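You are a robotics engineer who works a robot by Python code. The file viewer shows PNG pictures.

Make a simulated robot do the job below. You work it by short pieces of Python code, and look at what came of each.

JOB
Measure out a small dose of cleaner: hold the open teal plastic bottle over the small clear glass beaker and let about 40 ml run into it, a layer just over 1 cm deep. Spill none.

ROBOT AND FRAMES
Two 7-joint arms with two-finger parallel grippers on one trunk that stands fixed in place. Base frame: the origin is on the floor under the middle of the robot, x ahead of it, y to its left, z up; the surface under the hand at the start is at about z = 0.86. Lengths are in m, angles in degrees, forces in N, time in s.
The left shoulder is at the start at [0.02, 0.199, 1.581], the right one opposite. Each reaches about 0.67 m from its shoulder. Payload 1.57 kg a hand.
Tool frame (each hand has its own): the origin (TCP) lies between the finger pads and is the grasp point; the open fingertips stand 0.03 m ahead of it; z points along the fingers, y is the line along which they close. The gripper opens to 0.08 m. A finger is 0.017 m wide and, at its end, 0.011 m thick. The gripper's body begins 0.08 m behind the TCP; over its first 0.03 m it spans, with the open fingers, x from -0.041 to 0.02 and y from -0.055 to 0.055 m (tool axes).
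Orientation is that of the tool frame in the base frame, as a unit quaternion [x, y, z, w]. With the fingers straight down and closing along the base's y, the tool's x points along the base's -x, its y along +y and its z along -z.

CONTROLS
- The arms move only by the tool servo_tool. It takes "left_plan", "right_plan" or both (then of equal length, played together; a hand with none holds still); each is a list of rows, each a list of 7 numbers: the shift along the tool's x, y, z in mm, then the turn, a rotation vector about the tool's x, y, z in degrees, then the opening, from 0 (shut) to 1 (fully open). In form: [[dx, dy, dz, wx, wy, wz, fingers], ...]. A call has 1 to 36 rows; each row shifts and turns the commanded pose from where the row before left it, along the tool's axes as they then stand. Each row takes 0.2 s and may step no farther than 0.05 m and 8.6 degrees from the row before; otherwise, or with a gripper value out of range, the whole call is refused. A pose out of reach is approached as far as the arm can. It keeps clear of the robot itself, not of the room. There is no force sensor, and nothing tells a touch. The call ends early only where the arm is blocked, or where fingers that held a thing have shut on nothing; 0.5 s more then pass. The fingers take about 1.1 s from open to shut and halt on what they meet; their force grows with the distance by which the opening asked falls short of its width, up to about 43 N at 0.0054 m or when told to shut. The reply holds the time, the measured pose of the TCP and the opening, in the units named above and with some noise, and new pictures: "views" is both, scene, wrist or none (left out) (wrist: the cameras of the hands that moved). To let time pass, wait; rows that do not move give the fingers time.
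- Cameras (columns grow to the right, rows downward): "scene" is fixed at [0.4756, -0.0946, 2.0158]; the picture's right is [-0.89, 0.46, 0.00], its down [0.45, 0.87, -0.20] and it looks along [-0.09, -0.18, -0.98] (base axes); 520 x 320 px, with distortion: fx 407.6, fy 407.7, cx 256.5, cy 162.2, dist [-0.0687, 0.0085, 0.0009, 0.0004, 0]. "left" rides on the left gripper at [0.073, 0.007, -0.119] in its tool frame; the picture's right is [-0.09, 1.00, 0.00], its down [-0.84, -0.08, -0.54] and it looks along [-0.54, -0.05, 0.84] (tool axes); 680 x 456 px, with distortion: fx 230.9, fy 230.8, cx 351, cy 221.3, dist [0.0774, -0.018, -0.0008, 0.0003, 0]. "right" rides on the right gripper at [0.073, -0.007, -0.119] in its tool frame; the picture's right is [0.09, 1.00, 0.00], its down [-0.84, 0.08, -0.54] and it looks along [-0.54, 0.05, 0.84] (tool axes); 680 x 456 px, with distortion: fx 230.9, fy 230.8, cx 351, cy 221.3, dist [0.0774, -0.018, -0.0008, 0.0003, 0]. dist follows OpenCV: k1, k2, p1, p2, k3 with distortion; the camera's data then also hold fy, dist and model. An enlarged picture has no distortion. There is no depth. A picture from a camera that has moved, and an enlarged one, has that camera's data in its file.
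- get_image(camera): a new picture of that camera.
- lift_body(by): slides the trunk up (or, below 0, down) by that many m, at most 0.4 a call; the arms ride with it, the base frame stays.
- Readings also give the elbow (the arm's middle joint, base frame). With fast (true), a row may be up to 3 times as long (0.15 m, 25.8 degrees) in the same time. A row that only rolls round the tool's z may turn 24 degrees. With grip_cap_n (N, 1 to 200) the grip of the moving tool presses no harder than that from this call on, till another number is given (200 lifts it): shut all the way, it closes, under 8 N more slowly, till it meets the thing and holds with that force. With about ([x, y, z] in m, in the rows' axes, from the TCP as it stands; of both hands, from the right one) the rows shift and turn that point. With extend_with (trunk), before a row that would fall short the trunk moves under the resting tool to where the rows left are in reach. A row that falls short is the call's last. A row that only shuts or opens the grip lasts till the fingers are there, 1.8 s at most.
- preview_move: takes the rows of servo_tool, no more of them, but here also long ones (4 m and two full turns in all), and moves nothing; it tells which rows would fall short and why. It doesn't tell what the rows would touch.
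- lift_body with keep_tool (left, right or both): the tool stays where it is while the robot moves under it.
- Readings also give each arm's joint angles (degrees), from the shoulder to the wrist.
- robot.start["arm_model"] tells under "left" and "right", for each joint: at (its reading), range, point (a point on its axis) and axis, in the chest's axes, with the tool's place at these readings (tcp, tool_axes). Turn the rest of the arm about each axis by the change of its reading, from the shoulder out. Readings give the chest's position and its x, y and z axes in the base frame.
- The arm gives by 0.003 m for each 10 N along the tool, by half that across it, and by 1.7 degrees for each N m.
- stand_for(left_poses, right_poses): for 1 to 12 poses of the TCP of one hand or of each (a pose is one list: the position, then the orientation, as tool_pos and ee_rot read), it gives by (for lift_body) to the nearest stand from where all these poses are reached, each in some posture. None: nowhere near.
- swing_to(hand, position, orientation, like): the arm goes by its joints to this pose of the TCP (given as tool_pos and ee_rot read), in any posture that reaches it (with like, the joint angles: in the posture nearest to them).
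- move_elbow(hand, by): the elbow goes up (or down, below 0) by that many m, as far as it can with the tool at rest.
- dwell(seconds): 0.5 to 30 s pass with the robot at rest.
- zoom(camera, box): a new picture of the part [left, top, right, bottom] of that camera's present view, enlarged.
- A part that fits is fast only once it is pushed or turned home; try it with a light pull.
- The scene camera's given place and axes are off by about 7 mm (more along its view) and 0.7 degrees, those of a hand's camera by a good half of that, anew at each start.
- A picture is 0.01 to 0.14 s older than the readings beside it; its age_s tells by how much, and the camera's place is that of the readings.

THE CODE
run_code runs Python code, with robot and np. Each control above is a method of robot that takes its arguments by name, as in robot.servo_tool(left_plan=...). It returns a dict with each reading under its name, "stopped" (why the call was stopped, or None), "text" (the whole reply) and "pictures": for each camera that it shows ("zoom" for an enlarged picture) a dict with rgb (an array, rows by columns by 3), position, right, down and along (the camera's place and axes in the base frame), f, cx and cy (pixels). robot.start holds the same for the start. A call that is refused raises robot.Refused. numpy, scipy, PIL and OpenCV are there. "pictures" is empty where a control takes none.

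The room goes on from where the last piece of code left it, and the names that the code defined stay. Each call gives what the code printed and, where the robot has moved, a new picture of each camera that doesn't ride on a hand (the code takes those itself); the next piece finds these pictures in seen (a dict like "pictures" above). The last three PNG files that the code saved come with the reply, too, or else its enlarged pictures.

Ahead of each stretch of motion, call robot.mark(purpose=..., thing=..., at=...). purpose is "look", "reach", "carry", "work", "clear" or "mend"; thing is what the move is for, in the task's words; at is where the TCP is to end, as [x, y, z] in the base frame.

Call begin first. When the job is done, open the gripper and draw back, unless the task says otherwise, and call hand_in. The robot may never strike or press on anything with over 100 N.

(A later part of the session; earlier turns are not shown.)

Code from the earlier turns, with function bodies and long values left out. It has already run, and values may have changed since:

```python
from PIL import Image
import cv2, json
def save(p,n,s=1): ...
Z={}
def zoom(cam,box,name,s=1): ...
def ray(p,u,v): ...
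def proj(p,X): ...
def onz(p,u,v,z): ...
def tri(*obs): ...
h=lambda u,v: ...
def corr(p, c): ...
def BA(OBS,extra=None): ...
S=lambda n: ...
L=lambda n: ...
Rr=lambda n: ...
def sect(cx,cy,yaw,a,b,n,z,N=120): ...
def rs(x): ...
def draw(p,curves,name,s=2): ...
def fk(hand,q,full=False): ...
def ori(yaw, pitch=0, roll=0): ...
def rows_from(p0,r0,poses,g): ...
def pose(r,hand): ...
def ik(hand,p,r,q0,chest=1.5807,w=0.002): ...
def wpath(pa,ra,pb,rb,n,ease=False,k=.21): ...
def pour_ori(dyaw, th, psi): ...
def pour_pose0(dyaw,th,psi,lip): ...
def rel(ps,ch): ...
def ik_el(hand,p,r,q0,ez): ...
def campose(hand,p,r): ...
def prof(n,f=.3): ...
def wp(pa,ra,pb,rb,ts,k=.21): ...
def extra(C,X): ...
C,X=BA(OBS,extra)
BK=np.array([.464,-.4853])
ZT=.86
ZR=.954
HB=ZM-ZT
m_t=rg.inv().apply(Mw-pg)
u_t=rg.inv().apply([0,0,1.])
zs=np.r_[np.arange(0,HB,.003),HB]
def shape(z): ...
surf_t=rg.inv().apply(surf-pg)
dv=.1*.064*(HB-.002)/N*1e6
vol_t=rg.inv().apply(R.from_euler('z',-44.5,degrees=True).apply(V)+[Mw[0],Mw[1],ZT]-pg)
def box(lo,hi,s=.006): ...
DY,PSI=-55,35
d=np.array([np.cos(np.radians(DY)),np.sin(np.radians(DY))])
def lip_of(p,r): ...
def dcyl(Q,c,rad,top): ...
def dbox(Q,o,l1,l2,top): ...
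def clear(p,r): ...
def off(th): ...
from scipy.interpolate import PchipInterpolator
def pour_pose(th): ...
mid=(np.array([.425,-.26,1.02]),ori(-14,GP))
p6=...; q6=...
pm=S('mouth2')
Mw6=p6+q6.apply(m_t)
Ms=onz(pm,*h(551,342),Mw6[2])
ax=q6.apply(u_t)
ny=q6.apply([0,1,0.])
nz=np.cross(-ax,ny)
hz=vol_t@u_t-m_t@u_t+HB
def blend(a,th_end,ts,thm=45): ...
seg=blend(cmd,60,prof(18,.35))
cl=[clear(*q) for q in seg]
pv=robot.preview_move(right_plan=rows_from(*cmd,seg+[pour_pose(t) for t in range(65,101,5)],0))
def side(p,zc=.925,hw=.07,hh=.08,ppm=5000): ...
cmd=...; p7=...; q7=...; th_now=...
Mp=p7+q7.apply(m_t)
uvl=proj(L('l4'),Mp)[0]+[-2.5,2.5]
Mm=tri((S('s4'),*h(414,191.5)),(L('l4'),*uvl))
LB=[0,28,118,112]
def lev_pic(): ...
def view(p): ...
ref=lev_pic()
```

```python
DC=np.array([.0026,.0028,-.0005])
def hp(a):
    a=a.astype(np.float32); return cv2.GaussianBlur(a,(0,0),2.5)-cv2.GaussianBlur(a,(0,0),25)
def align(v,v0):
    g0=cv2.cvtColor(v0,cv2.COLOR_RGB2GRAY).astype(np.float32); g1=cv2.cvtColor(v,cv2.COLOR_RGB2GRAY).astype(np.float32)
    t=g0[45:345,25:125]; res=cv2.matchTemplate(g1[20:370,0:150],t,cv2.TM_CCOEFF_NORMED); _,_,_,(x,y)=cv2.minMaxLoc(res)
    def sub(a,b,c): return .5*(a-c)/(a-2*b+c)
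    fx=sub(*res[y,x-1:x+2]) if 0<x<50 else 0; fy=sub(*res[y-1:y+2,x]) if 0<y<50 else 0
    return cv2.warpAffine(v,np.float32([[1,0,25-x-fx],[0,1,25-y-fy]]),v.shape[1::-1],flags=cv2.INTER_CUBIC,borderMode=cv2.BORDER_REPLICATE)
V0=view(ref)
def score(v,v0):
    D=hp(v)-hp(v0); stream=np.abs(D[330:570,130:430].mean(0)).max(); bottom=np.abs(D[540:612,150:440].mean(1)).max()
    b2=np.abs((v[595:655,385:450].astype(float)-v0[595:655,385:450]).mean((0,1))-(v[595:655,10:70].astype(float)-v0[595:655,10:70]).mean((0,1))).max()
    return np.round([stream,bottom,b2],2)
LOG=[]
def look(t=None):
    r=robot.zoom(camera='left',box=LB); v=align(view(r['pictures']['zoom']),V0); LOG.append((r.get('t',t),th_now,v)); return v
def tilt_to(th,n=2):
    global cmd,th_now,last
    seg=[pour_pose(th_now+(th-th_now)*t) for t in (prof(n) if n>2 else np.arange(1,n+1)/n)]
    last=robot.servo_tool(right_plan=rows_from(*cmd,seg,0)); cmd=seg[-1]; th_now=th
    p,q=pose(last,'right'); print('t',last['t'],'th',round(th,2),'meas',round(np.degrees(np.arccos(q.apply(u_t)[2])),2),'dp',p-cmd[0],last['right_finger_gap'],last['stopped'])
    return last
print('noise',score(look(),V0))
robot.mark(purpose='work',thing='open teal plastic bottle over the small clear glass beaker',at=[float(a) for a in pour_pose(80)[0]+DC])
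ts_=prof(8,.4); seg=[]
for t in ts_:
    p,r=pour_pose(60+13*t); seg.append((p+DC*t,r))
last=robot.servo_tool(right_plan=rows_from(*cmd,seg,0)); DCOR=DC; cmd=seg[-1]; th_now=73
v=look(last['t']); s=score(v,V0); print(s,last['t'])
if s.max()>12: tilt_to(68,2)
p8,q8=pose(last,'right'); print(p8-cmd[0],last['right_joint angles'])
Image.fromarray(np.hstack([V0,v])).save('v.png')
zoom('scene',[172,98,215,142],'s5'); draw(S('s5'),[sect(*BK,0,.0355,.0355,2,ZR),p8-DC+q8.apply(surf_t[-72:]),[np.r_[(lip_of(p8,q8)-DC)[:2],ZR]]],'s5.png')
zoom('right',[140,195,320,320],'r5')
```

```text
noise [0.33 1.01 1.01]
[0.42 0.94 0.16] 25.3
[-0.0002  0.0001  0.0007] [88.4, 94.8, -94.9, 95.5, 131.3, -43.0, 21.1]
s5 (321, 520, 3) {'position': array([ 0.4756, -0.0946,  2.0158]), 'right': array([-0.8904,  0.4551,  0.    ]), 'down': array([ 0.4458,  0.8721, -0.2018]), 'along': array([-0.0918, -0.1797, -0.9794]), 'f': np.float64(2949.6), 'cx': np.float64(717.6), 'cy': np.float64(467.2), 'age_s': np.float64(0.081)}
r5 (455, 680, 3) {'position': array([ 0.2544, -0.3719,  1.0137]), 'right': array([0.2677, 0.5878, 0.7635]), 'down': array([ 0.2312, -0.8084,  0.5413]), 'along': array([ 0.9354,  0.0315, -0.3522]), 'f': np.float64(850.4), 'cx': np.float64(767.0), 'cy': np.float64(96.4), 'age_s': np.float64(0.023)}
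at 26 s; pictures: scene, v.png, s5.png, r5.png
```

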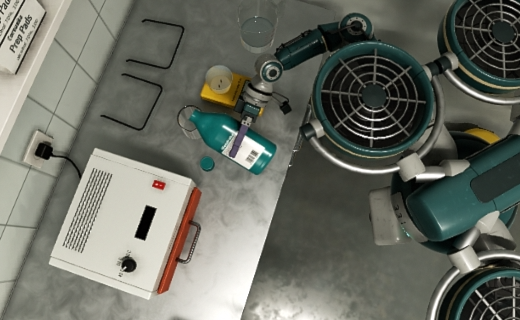

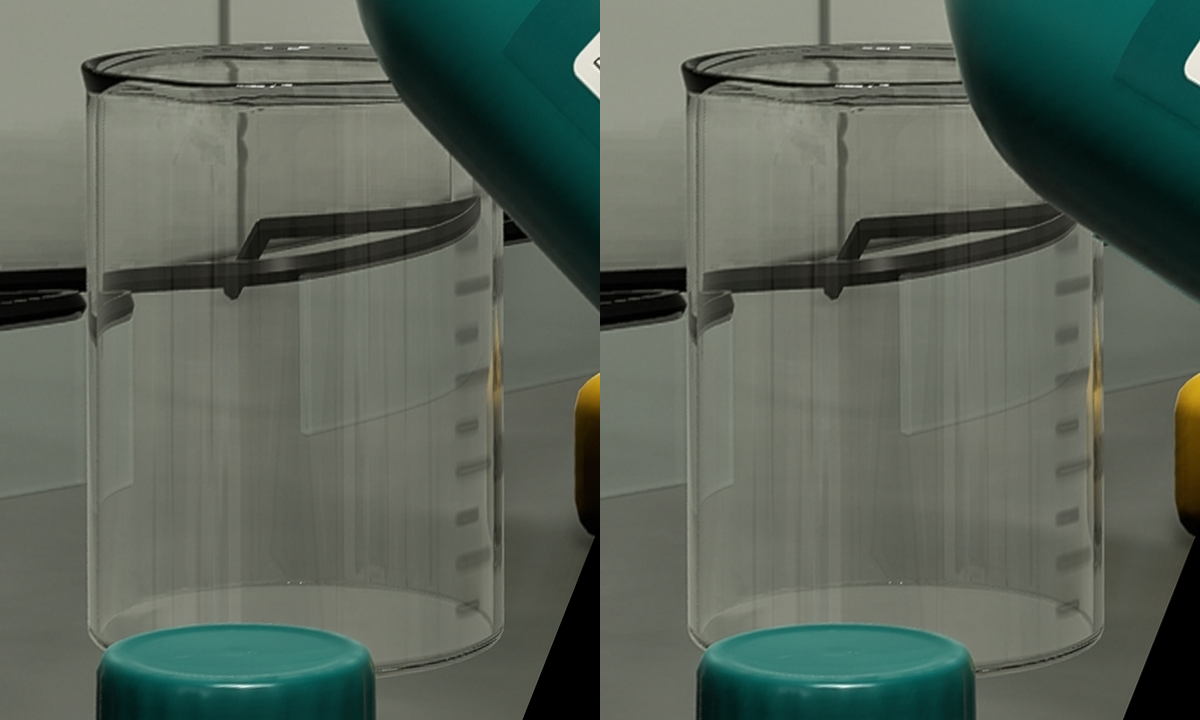

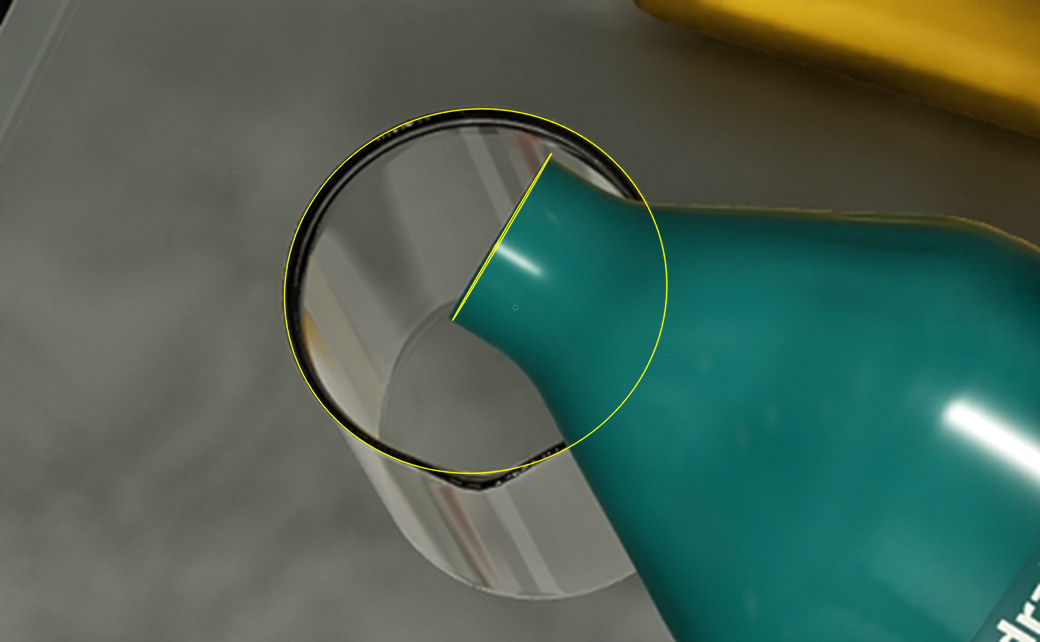

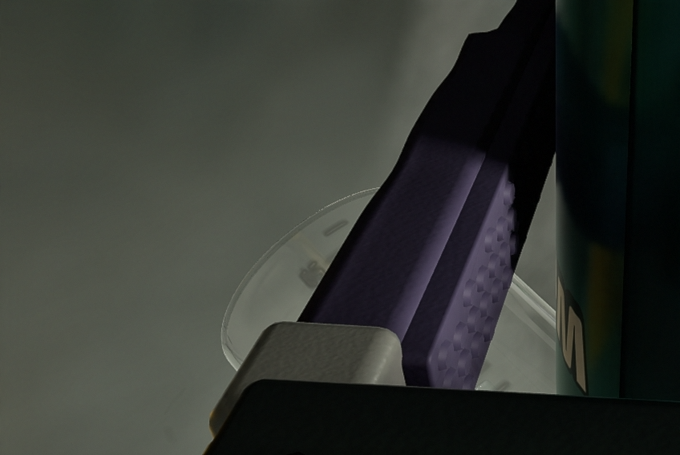

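```python
V1=v
def creep(step,th_max):
    prev=LOG[-1][2]
    while th_now<th_max:
        r=tilt_to(th_now+step,2); v=look(r['t']); s=score(v,prev); s1=score(v,V1); print('   ',s,s1)
        if s[:2].max()>2.0 or s[2]>3 or s1[:2].max()>2.8 or r['stopped']: break
        prev=v
    return prev,v
prev,v=creep(.8,79)
Image.fromarray(np.hstack([prev,v])).save('v.png')
```

```text
t 26.6 th 73.8 meas 73.81 dp [ 0.0004 -0.0014  0.0003] 0.061 None
    [0.49 1.22 1.36] [0.49 1.22 1.36]
t 27.7 th 74.6 meas 74.44 dp [ 0.0012 -0.0005  0.0003] 0.061 None
    [0.44 1.13 1.21] [0.19 0.26 0.19]
t 28.8 th 75.4 meas 75.32 dp [ 0.0006 -0.0012  0.0008] 0.061 None
    [0.26 0.57 0.49] [0.29 0.49 0.32]
t 29.9 th 76.2 meas 76.4 dp [ 0.0012  0.0003 -0.0009] 0.061 None
    [0.26 0.58 0.65] [0.32 0.17 0.34]
t 31.0 th 77.0 meas 76.98 dp [ 0.0015 -0.002   0.0001] 0.061 None
    [0.4  1.   0.87] [0.53 1.12 1.18]
t 32.3 th 77.8 meas 77.78 dp [ 0.0019 -0.0002 -0.0013] 0.061 None
    [0.37 0.83 0.79] [0.21 0.36 0.44]
t 33.3 th 78.6 meas 78.45 dp [ 0.0004 -0.0011 -0.0013] 0.061 None
    [0.28 0.46 0.46] [0.41 0.78 0.85]
t 34.5 th 79.4 meas 79.37 dp [ 0.0007 -0.001  -0.0007] 0.061 None
    [0.4  1.34 1.29] [0.36 0.55 0.45]
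at 35 s; pictures: scene, v.png
```

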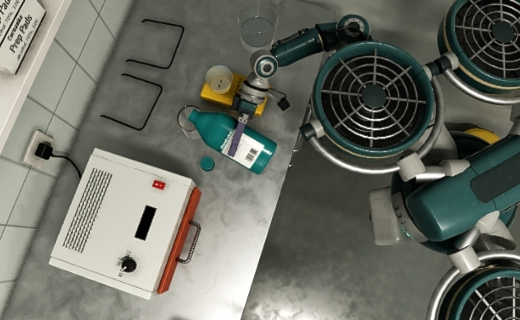

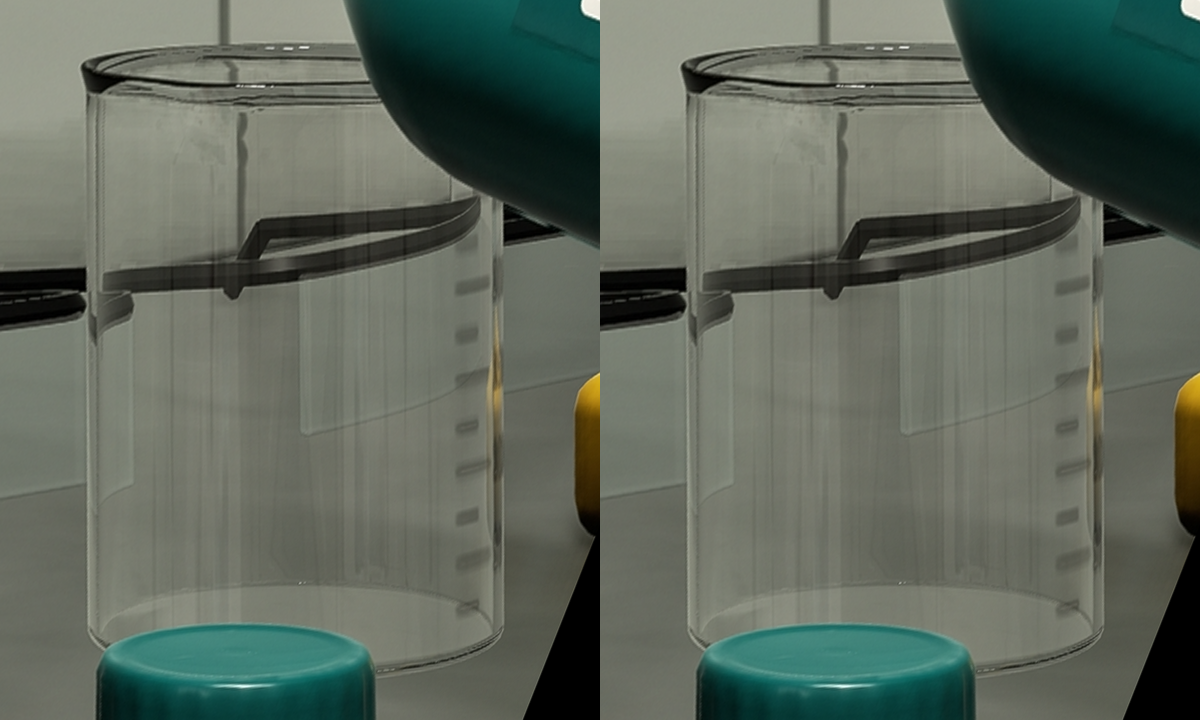

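```python
LB2=[0,30,150,140]
p=robot.zoom(camera='left',box=LB2)['pictures']['zoom']; Image.fromarray(side(p,zc=.93,hw=.07,hh=.09,ppm=5000)).save('lip.png')
zoom('scene',[172,98,215,142],'s6',2)
```

```text
s6 (321, 520, 3) {'position': array([ 0.4756, -0.0946,  2.0158]), 'right': array([-0.8904,  0.4551,  0.    ]), 'down': array([ 0.4458,  0.8721, -0.2018]), 'along': array([-0.0918, -0.1797, -0.9794]), 'f': np.float64(2949.6), 'cx': np.float64(717.6), 'cy': np.float64(467.2), 'age_s': np.float64(0.097)}
at 35 s; pictures: lip.png, s6.png
```

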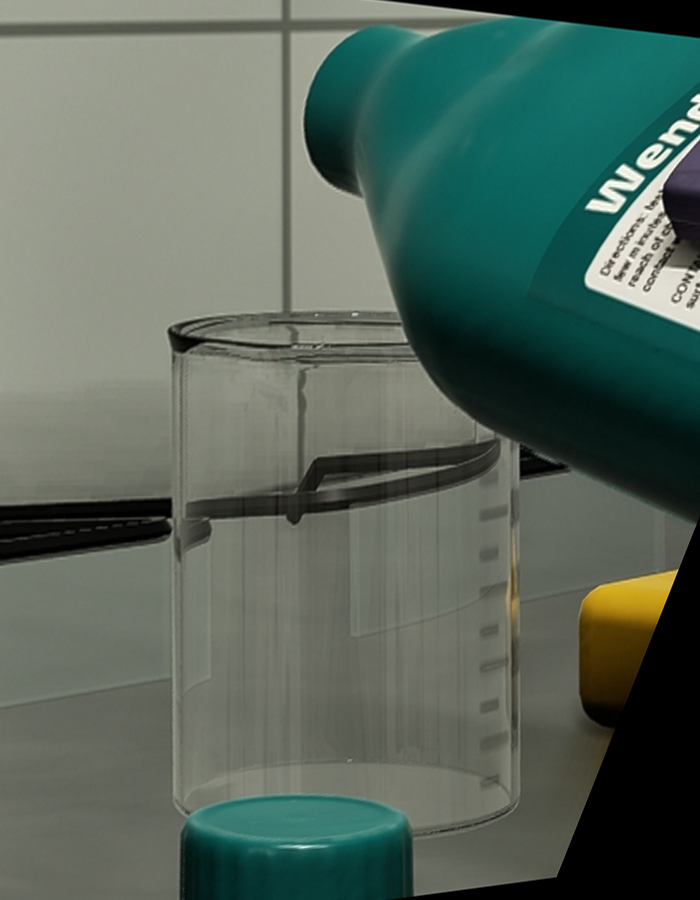

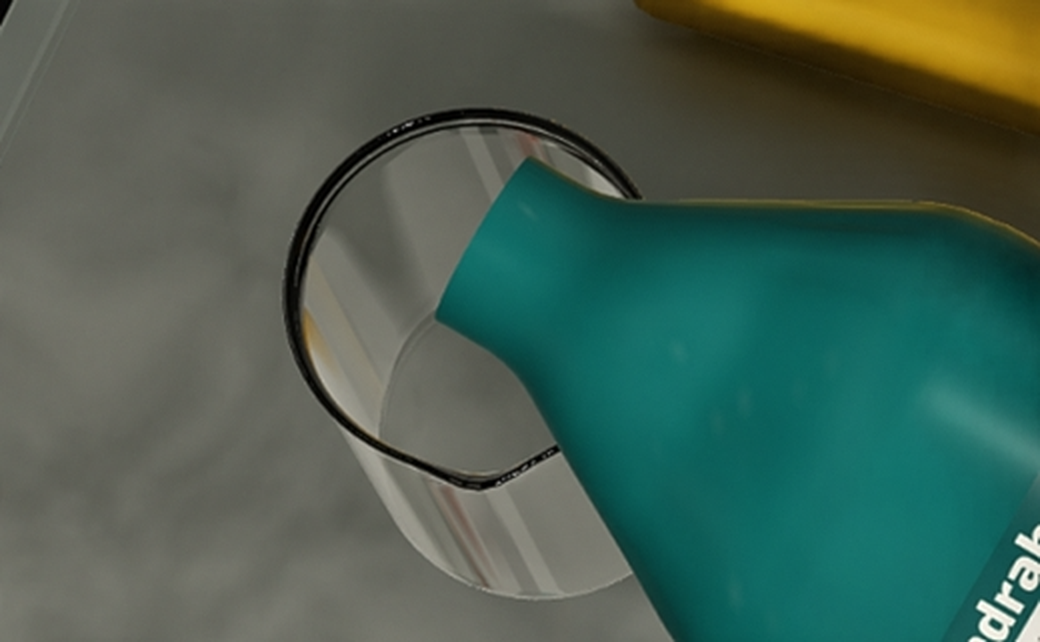

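```python
def gap(v,v0):
    D=v[3:36,235:338].astype(float)-v0[3:36,235:338]; a=D.mean(0); a-=np.median(a,0); return round(np.abs(cv2.blur(a,(1,3))).max(),2)
print([gap(LOG[i][2],LOG[i-1][2]) for i in range(3,len(LOG))])
def creep(step,th_max):
    prev=LOG[-1][2]
    while th_now<th_max:
        r=tilt_to(th_now+step,2); v=look(r['t']); s=score(v,prev); s1=score(v,V1); gp=gap(v,prev); print('   ',s,s1,gp)
        if s[:2].max()>2.0 or s[2]>3 or s1[:2].max()>2.8 or gp>4 or r['stopped']: break
        prev=v
    return LOG[-2][2],v
prev,v=creep(.8,84.9)
Image.fromarray(np.hstack([prev,v])).save('v.png')
```

```text
[np.float64(0.83), np.float64(0.86), np.float64(0.74), np.float64(1.24), np.float64(0.93), np.float64(0.83), np.float64(0.83)]
t 35.7 th 80.2 meas 80.09 dp [ 0.0002 -0.     -0.0006] 0.061 None
    [0.62 1.87 1.86] [0.54 1.32 1.47] 0.98
t 36.8 th 81.0 meas 80.98 dp [ 0.0013 -0.0018 -0.0002] 0.061 None
    [11.5   1.25  1.32] [11.49  1.24  0.2 ] 0.79
at 37 s; pictures: scene, v.png
```

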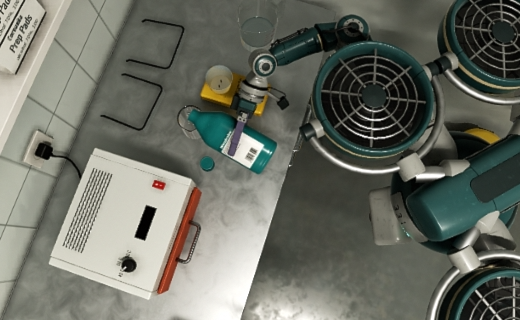

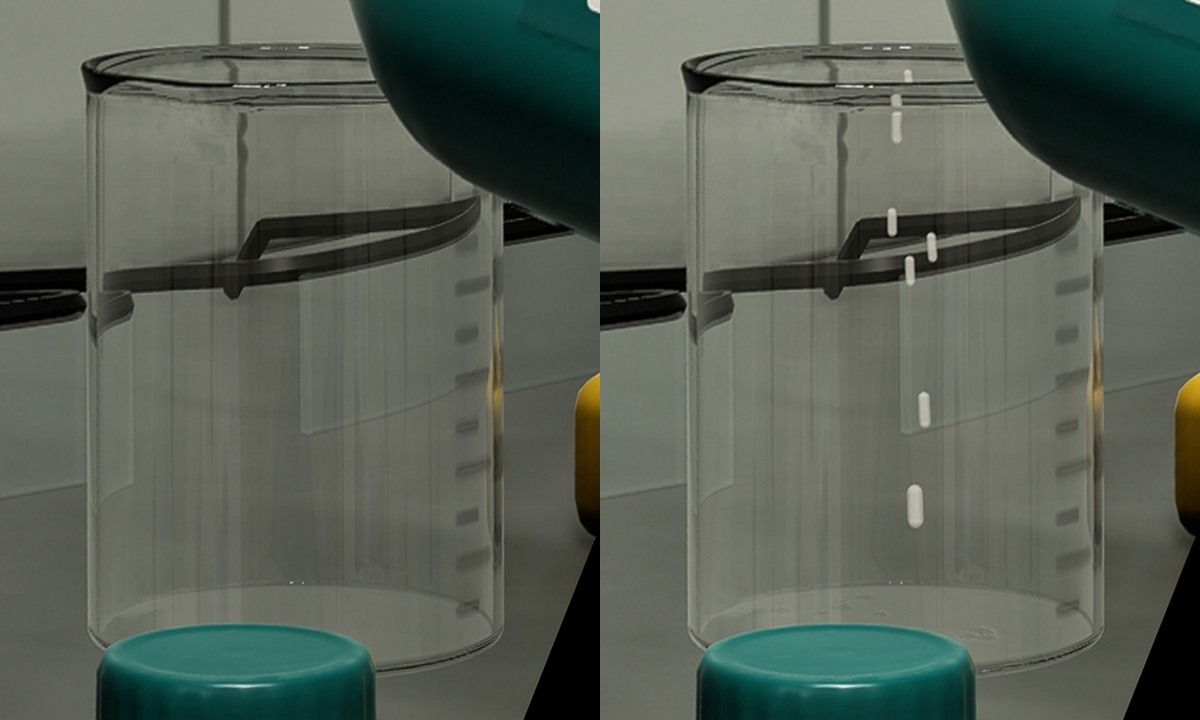

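```python
r=robot.zoom(camera='left',box=LB); rs_=robot.zoom(camera='scene',box=[172,98,215,142]); print(r['text'],r.keys())
v=align(view(r['pictures']['zoom']),V0); LOG.append((None,th_now,v))
Image.fromarray(np.hstack([LOG[-2][2],v])).save('v.png'); save(rs_['pictures']['zoom'],'s.png')
```

```text
5.77 times; it has an f, cx and cy of its own dict_keys(['stopped', 'text', '5.77 times; it has an f, cx and cy of its own', 'pictures'])
at 39 s; pictures: v.png, s.png
```

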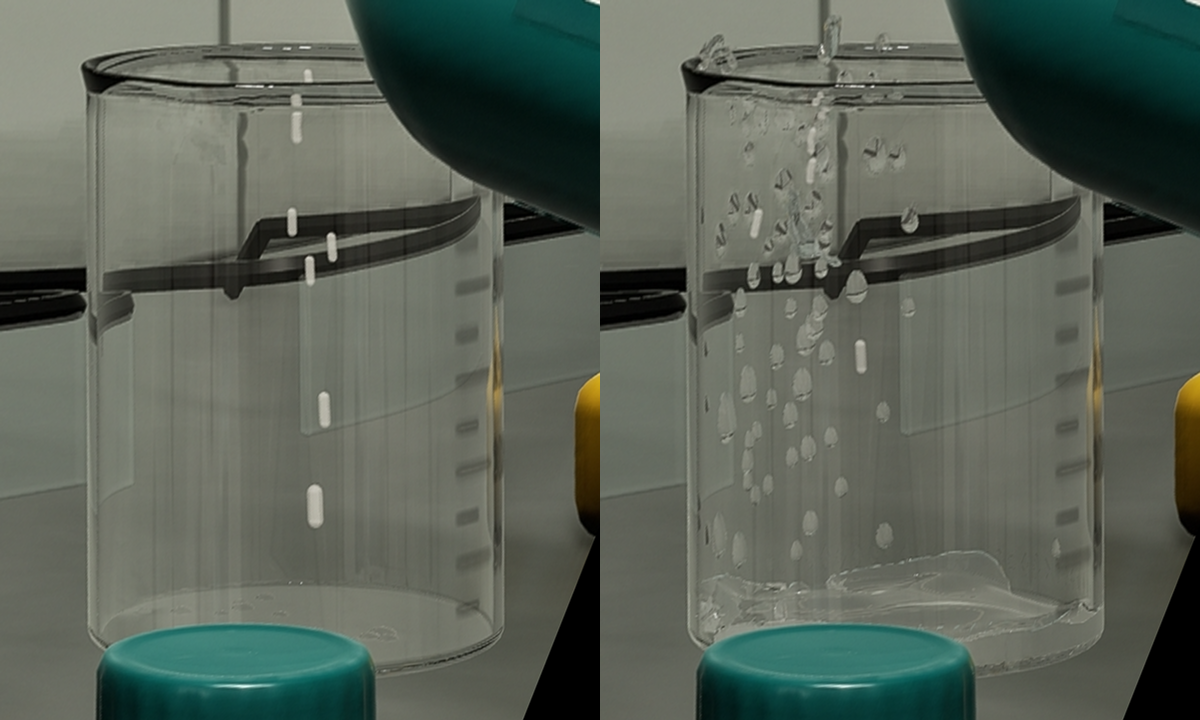

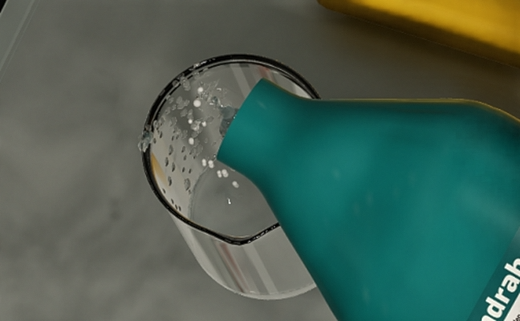

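```python
def top_row(v):
    D=np.abs(cv2.GaussianBlur(v[500:650,470:505].astype(np.float32),(0,0),1.5)-cv2.GaussianBlur(V1[500:650,470:505].astype(np.float32),(0,0),1.5)).mean(2)[:,9:29].mean(1)
    i=np.nonzero(D>6)[0]; return 500+i[0] if len(i) else None
t0=top_row(LOG[-1][2]); ok=t0 is not None and 588<t0<615; ests=[]
for i in range(8):
    v=look(); tr=top_row(v)
    if not ok or tr is None: break
    e=17+(t0-tr)/1.84; ests.append(round(e,1))
    if e>=34.5 or (i==0 and e<19): break
    if i==0 and e<27:
        sh=np.r_[-.007*d,-.003]; seg=[(cmd[0]+sh*t,cmd[1]) for t in (.25,.75,1)]
        last=robot.servo_tool(right_plan=rows_from(*cmd,seg,0)); cmd=seg[-1]; DCOR=DCOR+sh
tilt_to(76,2)
va=look(last['t'])
print(t0,ests)
n=len(ests) or 1
Image.fromarray(np.hstack([l[2][:,60:540] for l in [LOG[-n-1],LOG[-2],LOG[-1]]])).save('v.png')
```

```text
t 42.8 th 76 meas 76.1 dp [ 0.0011 -0.0011  0.0003] 0.061 None
500 []
at 43 s; pictures: scene, v.png
```

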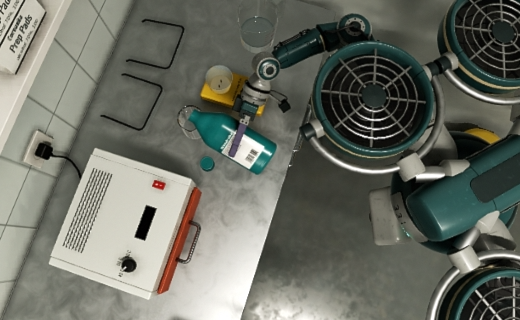

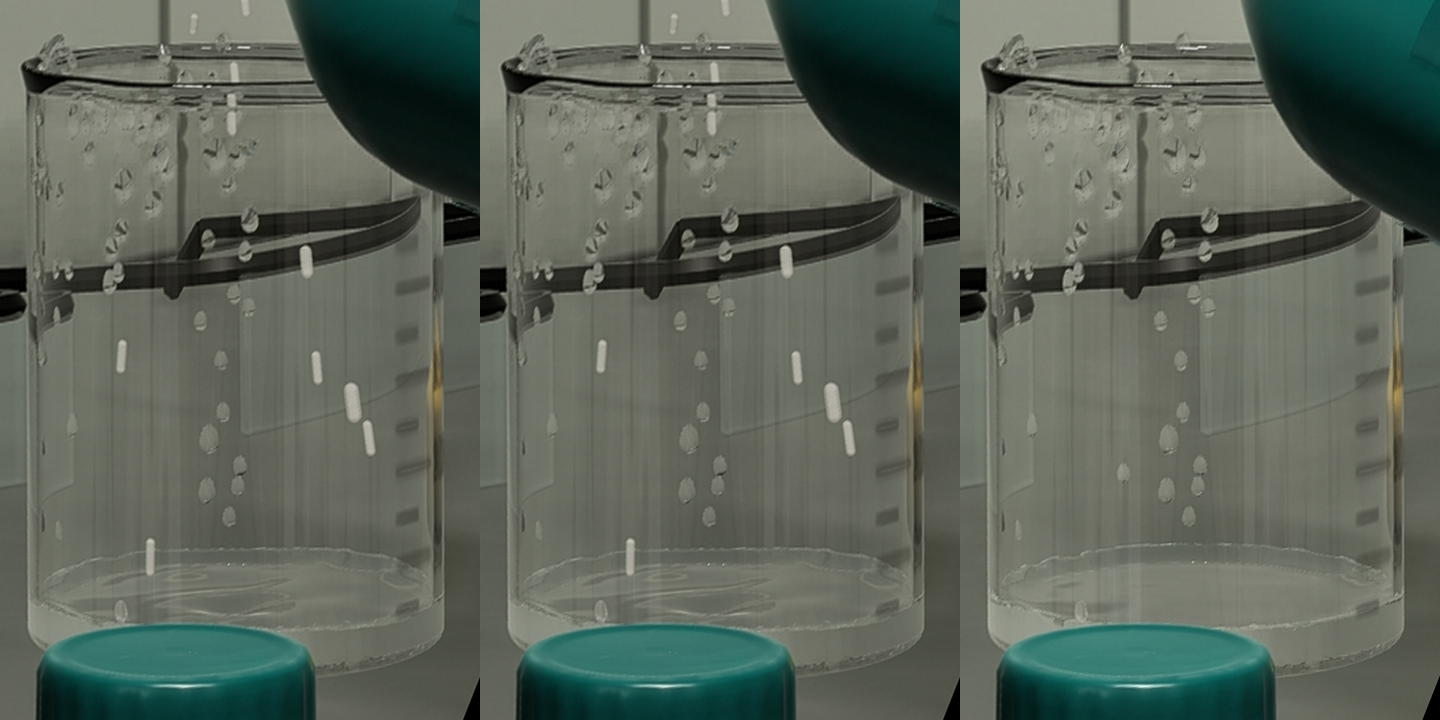

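```python
vb=look()
im=np.hstack([V1[470:700,60:540],vb[470:700,60:540]]); im=np.clip((im.astype(float)-50)*2.2,0,255).astype(np.uint8)
Image.fromarray(np.vstack([im[:,:480],im[:,480:]])).resize((1200,1150),Image.LANCZOS).save('v.png')
zoom('scene',[160,88,225,150],'s7',2)
p=robot.zoom(camera='left',box=[0,15,150,130])['pictures']['zoom']; Image.fromarray(side(p,zc=.92,hw=.075,hh=.09,ppm=5000)).save('lip.png')
for k,(t,th,v) in enumerate(LOG[-6:]):
    gI=v.astype(float).mean(2)-V1.astype(float).mean(2)
    print(k,th,np.round(gI[560:680:4,385:445].mean(1)).astype(int))
```

```text
s7 (321, 520, 3) {'position': array([ 0.4756, -0.0946,  2.0158]), 'right': array([-0.8904,  0.4551,  0.    ]), 'down': array([ 0.4458,  0.8721, -0.2018]), 'along': array([-0.0918, -0.1797, -0.9794]), 'f': np.float64(2092.4), 'cx': np.float64(590.1), 'cy': np.float64(383.5), 'age_s': np.float64(0.099)}
0 80.19999999999997 [ -9  -9  -9  -9  -9  -9  -9  -9 -10 -10 -11 -11 -11 -11 -11 -11 -11 -11 -11 -11 -11 -11 -11 -11 -10  -9  -9 -11  -7  -9]
1 80.99999999999997 [1 0 1 0 1 0 1 1 1 1 1 0 1 1 1 0 0 1 0 1 1 1 1 0 1 1 4 9 1 1]
2 80.99999999999997 [-2 -3 -2 -2 -2  0  1  5  3  3  4  7  8  7  8 -3 -2  5 -1 -7 -7 -7 -7 -7 -1  9 10  8 -4 -3]
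3 80.99999999999997 [  4   6  10  12  13  12  10   7   3  -1  -3  -5  -7  -9 -10  -4   4   0  -9  -9  -9  -9  -8  -9  -2   7   9   7  -5  -5]
4 76 [ 8 11 15 19 26 25 25 23 16  9  4  3  4  5 10 10  7 -1 -1 -1 -1 -1  0 -1  6 14 15 12 -2  1]
5 76 [-13  -6   6  12  13  12  12  11   5  -2  -6  -7  -6  -6  -6  -4  -2  -1 -10 -10 -10  -9  -9  -9  -2  20  33  30   2  -7]
at 44 s; pictures: v.png, s7.png, lip.png
```

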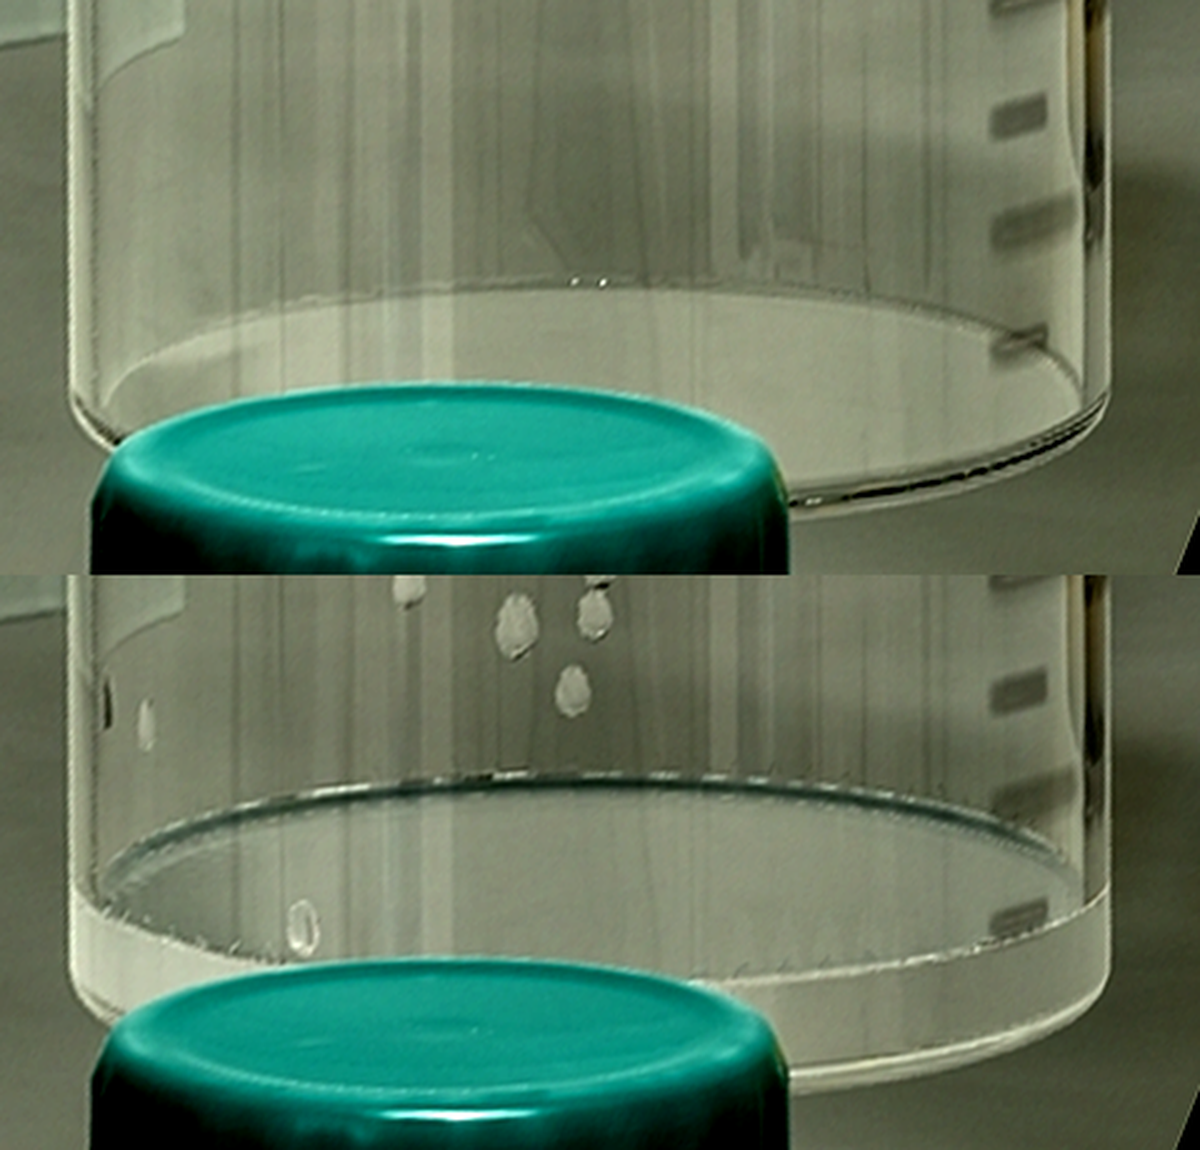

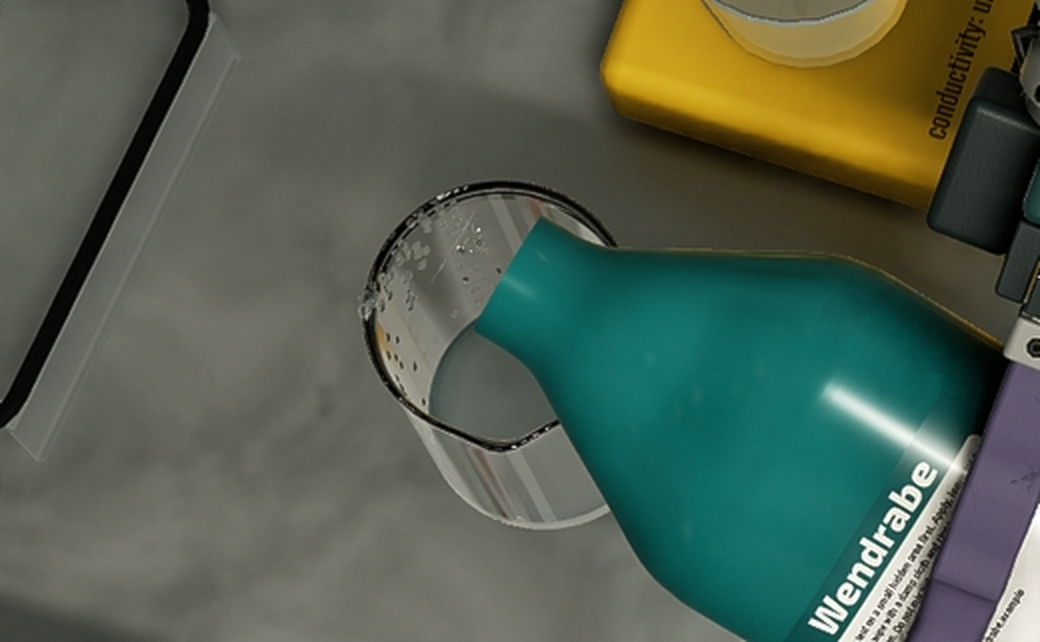

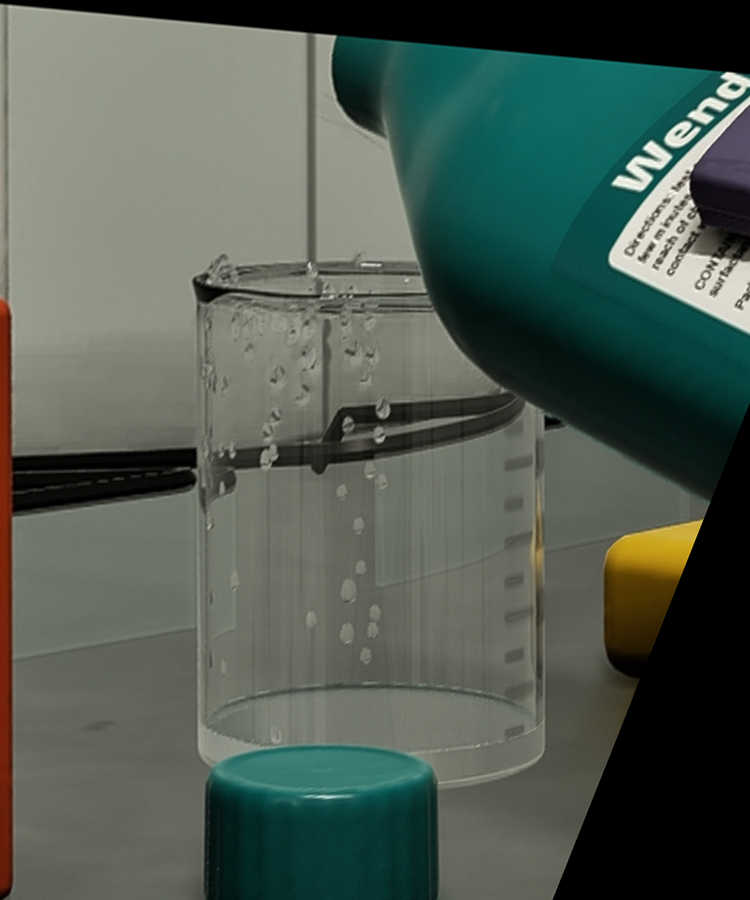

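```python
OFF2=.019
TH2=np.array([40,45,50,55,60,65,70,73,76,79,82,85]); LZ2=[]
for th in TH2:
    r=pour_ori(DY,th,PSI); l0=lip_of(np.zeros(3),r)
    for z in np.arange(ZR+.006,1.2,.0005):
        p=np.r_[BK-OFF2*d,z]-l0; c=clear(p,r)
        if c['beaker']>(.007 if th>72 else .011) and min(c['table'],c['cap'],c['meter'])>.018: break
    LZ2.append(z); print(th,round(z-ZR,4),p,{k:round(float(v),3) for k,v in c.items()})
lz2=PchipInterpolator(TH2,LZ2)
def pour_pose2(th):
    r=pour_ori(DY,th,PSI); return np.r_[BK-OFF2*d,float(lz2(th))]-lip_of(np.zeros(3),r)+DC,r
print(cmd[0],pour_pose2(76)[0],pour_pose2(81.5)[0])
# level reader: strongest change along the far arc of the surface
def far_profile(v):
    g=v.astype(np.float32).mean(2); g0=V1.astype(np.float32).mean(2); g*=g0[330:500,130:440].mean()/g[330:500,130:440].mean(); D=g-g0
    cols=np.arange(150,440); arc=46*(1-np.sqrt(1-((cols-297)/200)**2)); rows=np.arange(470,600)
    return rows,np.array([np.median(D[np.round(r+arc).astype(int),cols]) for r in rows])
def level(v):
    rows,a=far_profile(v); i=np.nonzero(np.convolve(np.abs(a),np.ones(3)/3,'same')>4)[0]
    return round((583-rows[i[0]])/1.84+2,1) if len(i) else 0
for t,th,v in LOG[-6:]: print(th,level(v),np.round(far_profile(v)[1][55:125:3]).astype(int))
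```

```text
40 0.1165 [ 0.3937 -0.3855  0.9792] {'beaker': 0.038, 'table': 0.018, 'cap': 0.05, 'cup': 0.068, 'meter': 0.056, 'oven': 0.099, 'handle': 0.188}
45 0.104 [ 0.3894 -0.3793  0.976 ] {'beaker': 0.038, 'table': 0.018, 'cap': 0.057, 'cup': 0.067, 'meter': 0.055, 'oven': 0.101, 'handle': 0.188}
50 0.09 [ 0.3855 -0.3738  0.972 ] {'beaker': 0.034, 'table': 0.018, 'cap': 0.061, 'cup': 0.065, 'meter': 0.053, 'oven': 0.101, 'handle': 0.189}
55 0.0745 [ 0.3822 -0.369   0.967 ] {'beaker': 0.029, 'table': 0.018, 'cap': 0.062, 'cup': 0.063, 'meter': 0.051, 'oven': 0.101, 'handle': 0.189}
60 0.059 [ 0.3794 -0.365   0.9624] {'beaker': 0.025, 'table': 0.018, 'cap': 0.061, 'cup': 0.06, 'meter': 0.05, 'oven': 0.101, 'handle': 0.188}
65 0.042 [ 0.3771 -0.3618  0.9568] {'beaker': 0.02, 'table': 0.018, 'cap': 0.058, 'cup': 0.058, 'meter': 0.048, 'oven': 0.101, 'handle': 0.187}
70 0.026 [ 0.3755 -0.3594  0.9524] {'beaker': 0.011, 'table': 0.019, 'cap': 0.053, 'cup': 0.055, 'meter': 0.047, 'oven': 0.101, 'handle': 0.186}
73 0.019 [ 0.3747 -0.3584  0.9525] {'beaker': 0.007, 'table': 0.023, 'cap': 0.052, 'cup': 0.053, 'meter': 0.049, 'oven': 0.101, 'handle': 0.186}
76 0.017 [ 0.3742 -0.3576  0.9577] {'beaker': 0.007, 'table': 0.032, 'cap': 0.055, 'cup': 0.054, 'meter': 0.054, 'oven': 0.101, 'handle': 0.187}
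79 0.016 [ 0.3739 -0.3572  0.9639] {'beaker': 0.007, 'table': 0.042, 'cap': 0.058, 'cup': 0.054, 'meter': 0.06, 'oven': 0.101, 'handle': 0.188}
82 0.0145 [ 0.3739 -0.3571  0.9696] {'beaker': 0.007, 'table': 0.052, 'cap': 0.061, 'cup': 0.054, 'meter': 0.065, 'oven': 0.101, 'handle': 0.189}
85 0.013 [ 0.374  -0.3573  0.9753] {'beaker': 0.007, 'table': 0.059, 'cap': 0.063, 'cup': 0.055, 'meter': 0.069, 'oven': 0.101, 'handle': 0.19}
[ 0.3834 -0.3642  0.9684] [ 0.3768 -0.3548  0.9572] [ 0.3765 -0.3543  0.9681]
80.19999999999997 0 [ 0 -1 -1 -1 -1 -1 -1  0  0  0  0  0  0  0  0  0  0  0  0  0  0  0  0  0]
80.99999999999997 0 [-1 -1 -1 -1 -1 -1 -1 -1 -1 -1 -1 -1 -1 -1 -1 -1 -1 -1 -1 -1 -1 -1 -1 -1]
80.99999999999997 9.6 [-2 -2 -2 -2 -2 -2 -2 -2 -2 -1 -1 -1 -1 -1  3  6  7  9  9  8  9  3  7  8]
80.99999999999997 26.5 [-3 -4 -4 -4 -4 -4 -4  4  8  4  4  6  8 19 20 21 20 18 17 14 11 -2  0 -2]
76 24.3 [-2 -2 -2 -2 -3 -4 13  4  3  3  5  8 13 22 24 24 23 22 24 21 15  5  4  4]
76 21.0 [ -2  -2  -2  -2  -2  -2  -2  -3   9 -26 -12  13  20  20  20  20  20  20  20  18  12   3   2   2]
at 44 s; pictures: none, as the robot has not moved
```

```python
pour_pose1=pour_pose; pour_pose=pour_pose2
robot.mark(purpose='work',thing='open teal plastic bottle over the small clear glass beaker',at=[float(a) for a in pour_pose(81.55)[0]])
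e0=cmd[0]-pour_pose(76)[0]
ths=[76.4,77.2,78.1,79.0,79.8,80.4,80.85,81.2,81.42,81.55]; ks=list(prof(7,.5))+[1]*3
seg=[(pour_pose(t)[0]+e0*(1-k),pour_pose(t)[1]) for t,k in zip(ths,ks)]
last=robot.servo_tool(right_plan=rows_from(*cmd,seg,0)); cmd=seg[-1]; th_now=81.55
p9,q9=pose(last,'right'); print(last['t'],p9-cmd[0],np.degrees(np.arccos(q9.apply(u_t)[2])))
def watch(n,stop=42):
    es=[]
    for i in range(n):
        es.append(level(look()))
        if len(es)>1 and min(es[-2:])>=stop: tilt_to(76,2); break
    print(es); return es
es=watch(5)
Image.fromarray(np.hstack([l[2][:,60:540] for l in [LOG[-len(es)],LOG[-(len(es)+1)//2],LOG[-1]]])).save('v.png')
```

```text
46.4 [ 0.     -0.0018  0.0006] 81.85109442906504
[np.float64(24.3), np.float64(23.2), np.float64(22.1), np.float64(19.9), np.float64(21.6)]
at 47 s; pictures: scene, v.png
```

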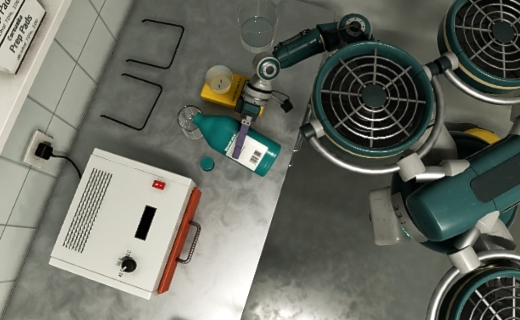

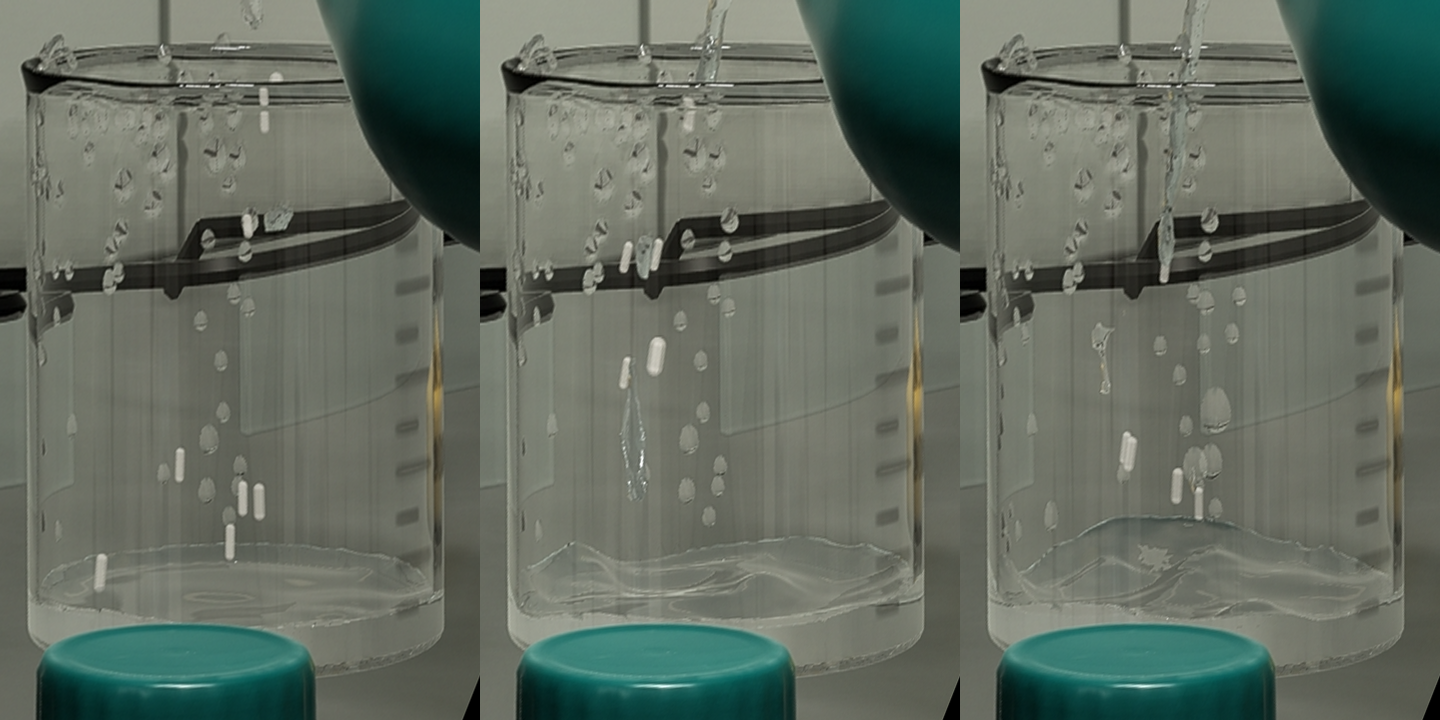

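```python
es=[level(look()),level(look())]
go=max(es)>=39
while not go and len(es)<8:
    es.append(level(look())); go=es[-1]>=40
if go:
    tilt_to(76,2); look()
print(es,go)
Image.fromarray(np.hstack([l[2][:,60:540] for l in LOG[-3:]])).save('v.png')
```

```text
t 51.4 th 76 meas 76.17 dp [ 0.0005 -0.0014 -0.0005] 0.061 None
[np.float64(37.3), np.float64(36.2), np.float64(37.9), np.float64(40.0)] True
at 52 s; pictures: scene, v.png
```

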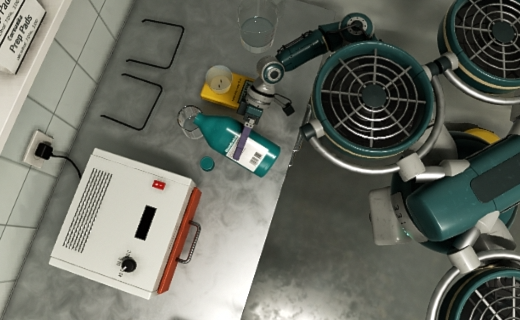

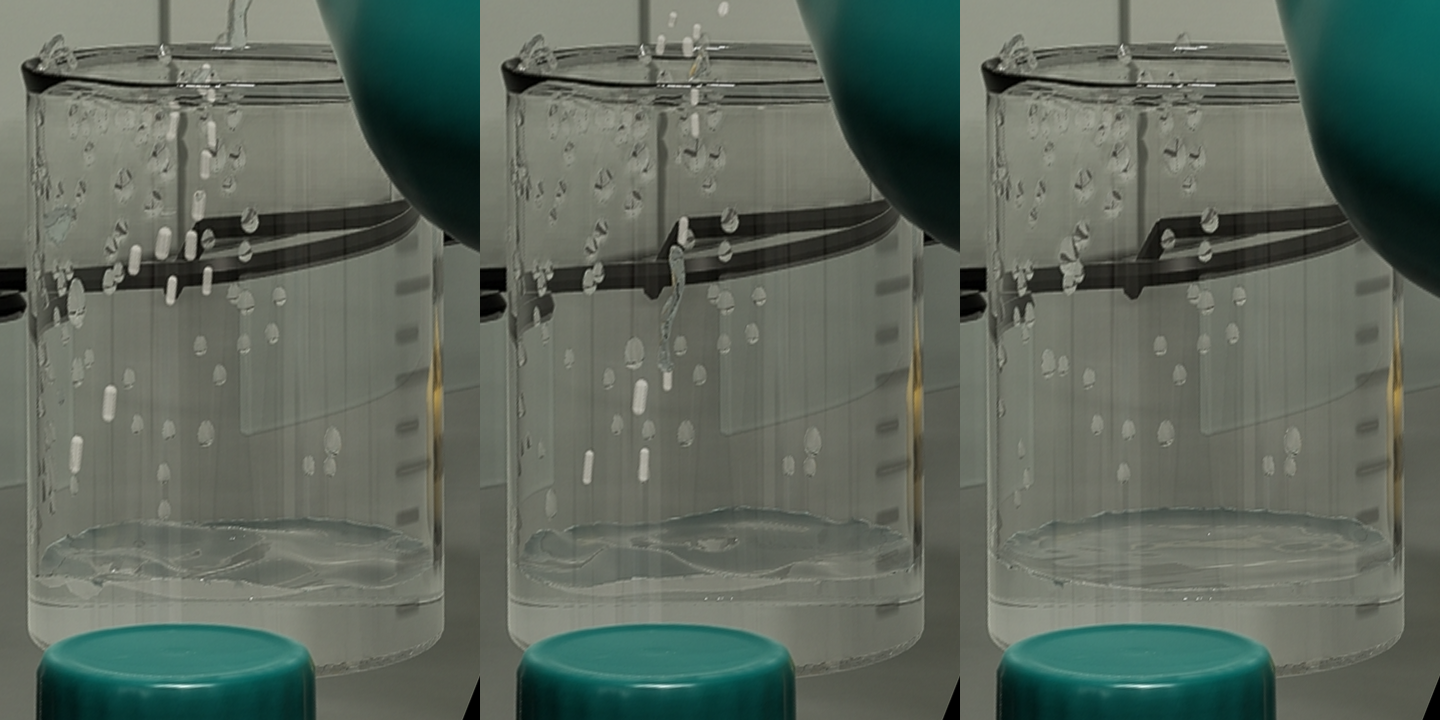

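```python
vc=look(); print(level(vc))
im=np.clip((np.vstack([V1[470:700,60:540],vc[470:700,60:540]]).astype(float)-50)*2.2,0,255).astype(np.uint8)
Image.fromarray(im).resize((1200,1150),Image.LANCZOS).save('v.png')
zoom('scene',[160,88,225,150],'s8',2)
```

```text
40.0
s8 (321, 520, 3) {'position': array([ 0.4756, -0.0946,  2.0158]), 'right': array([-0.8904,  0.4551,  0.    ]), 'down': array([ 0.4458,  0.8721, -0.2018]), 'along': array([-0.0918, -0.1797, -0.9794]), 'f': np.float64(2092.4), 'cx': np.float64(590.1), 'cy': np.float64(383.5), 'age_s': np.float64(0.065)}
at 53 s; pictures: v.png, s8.png
```

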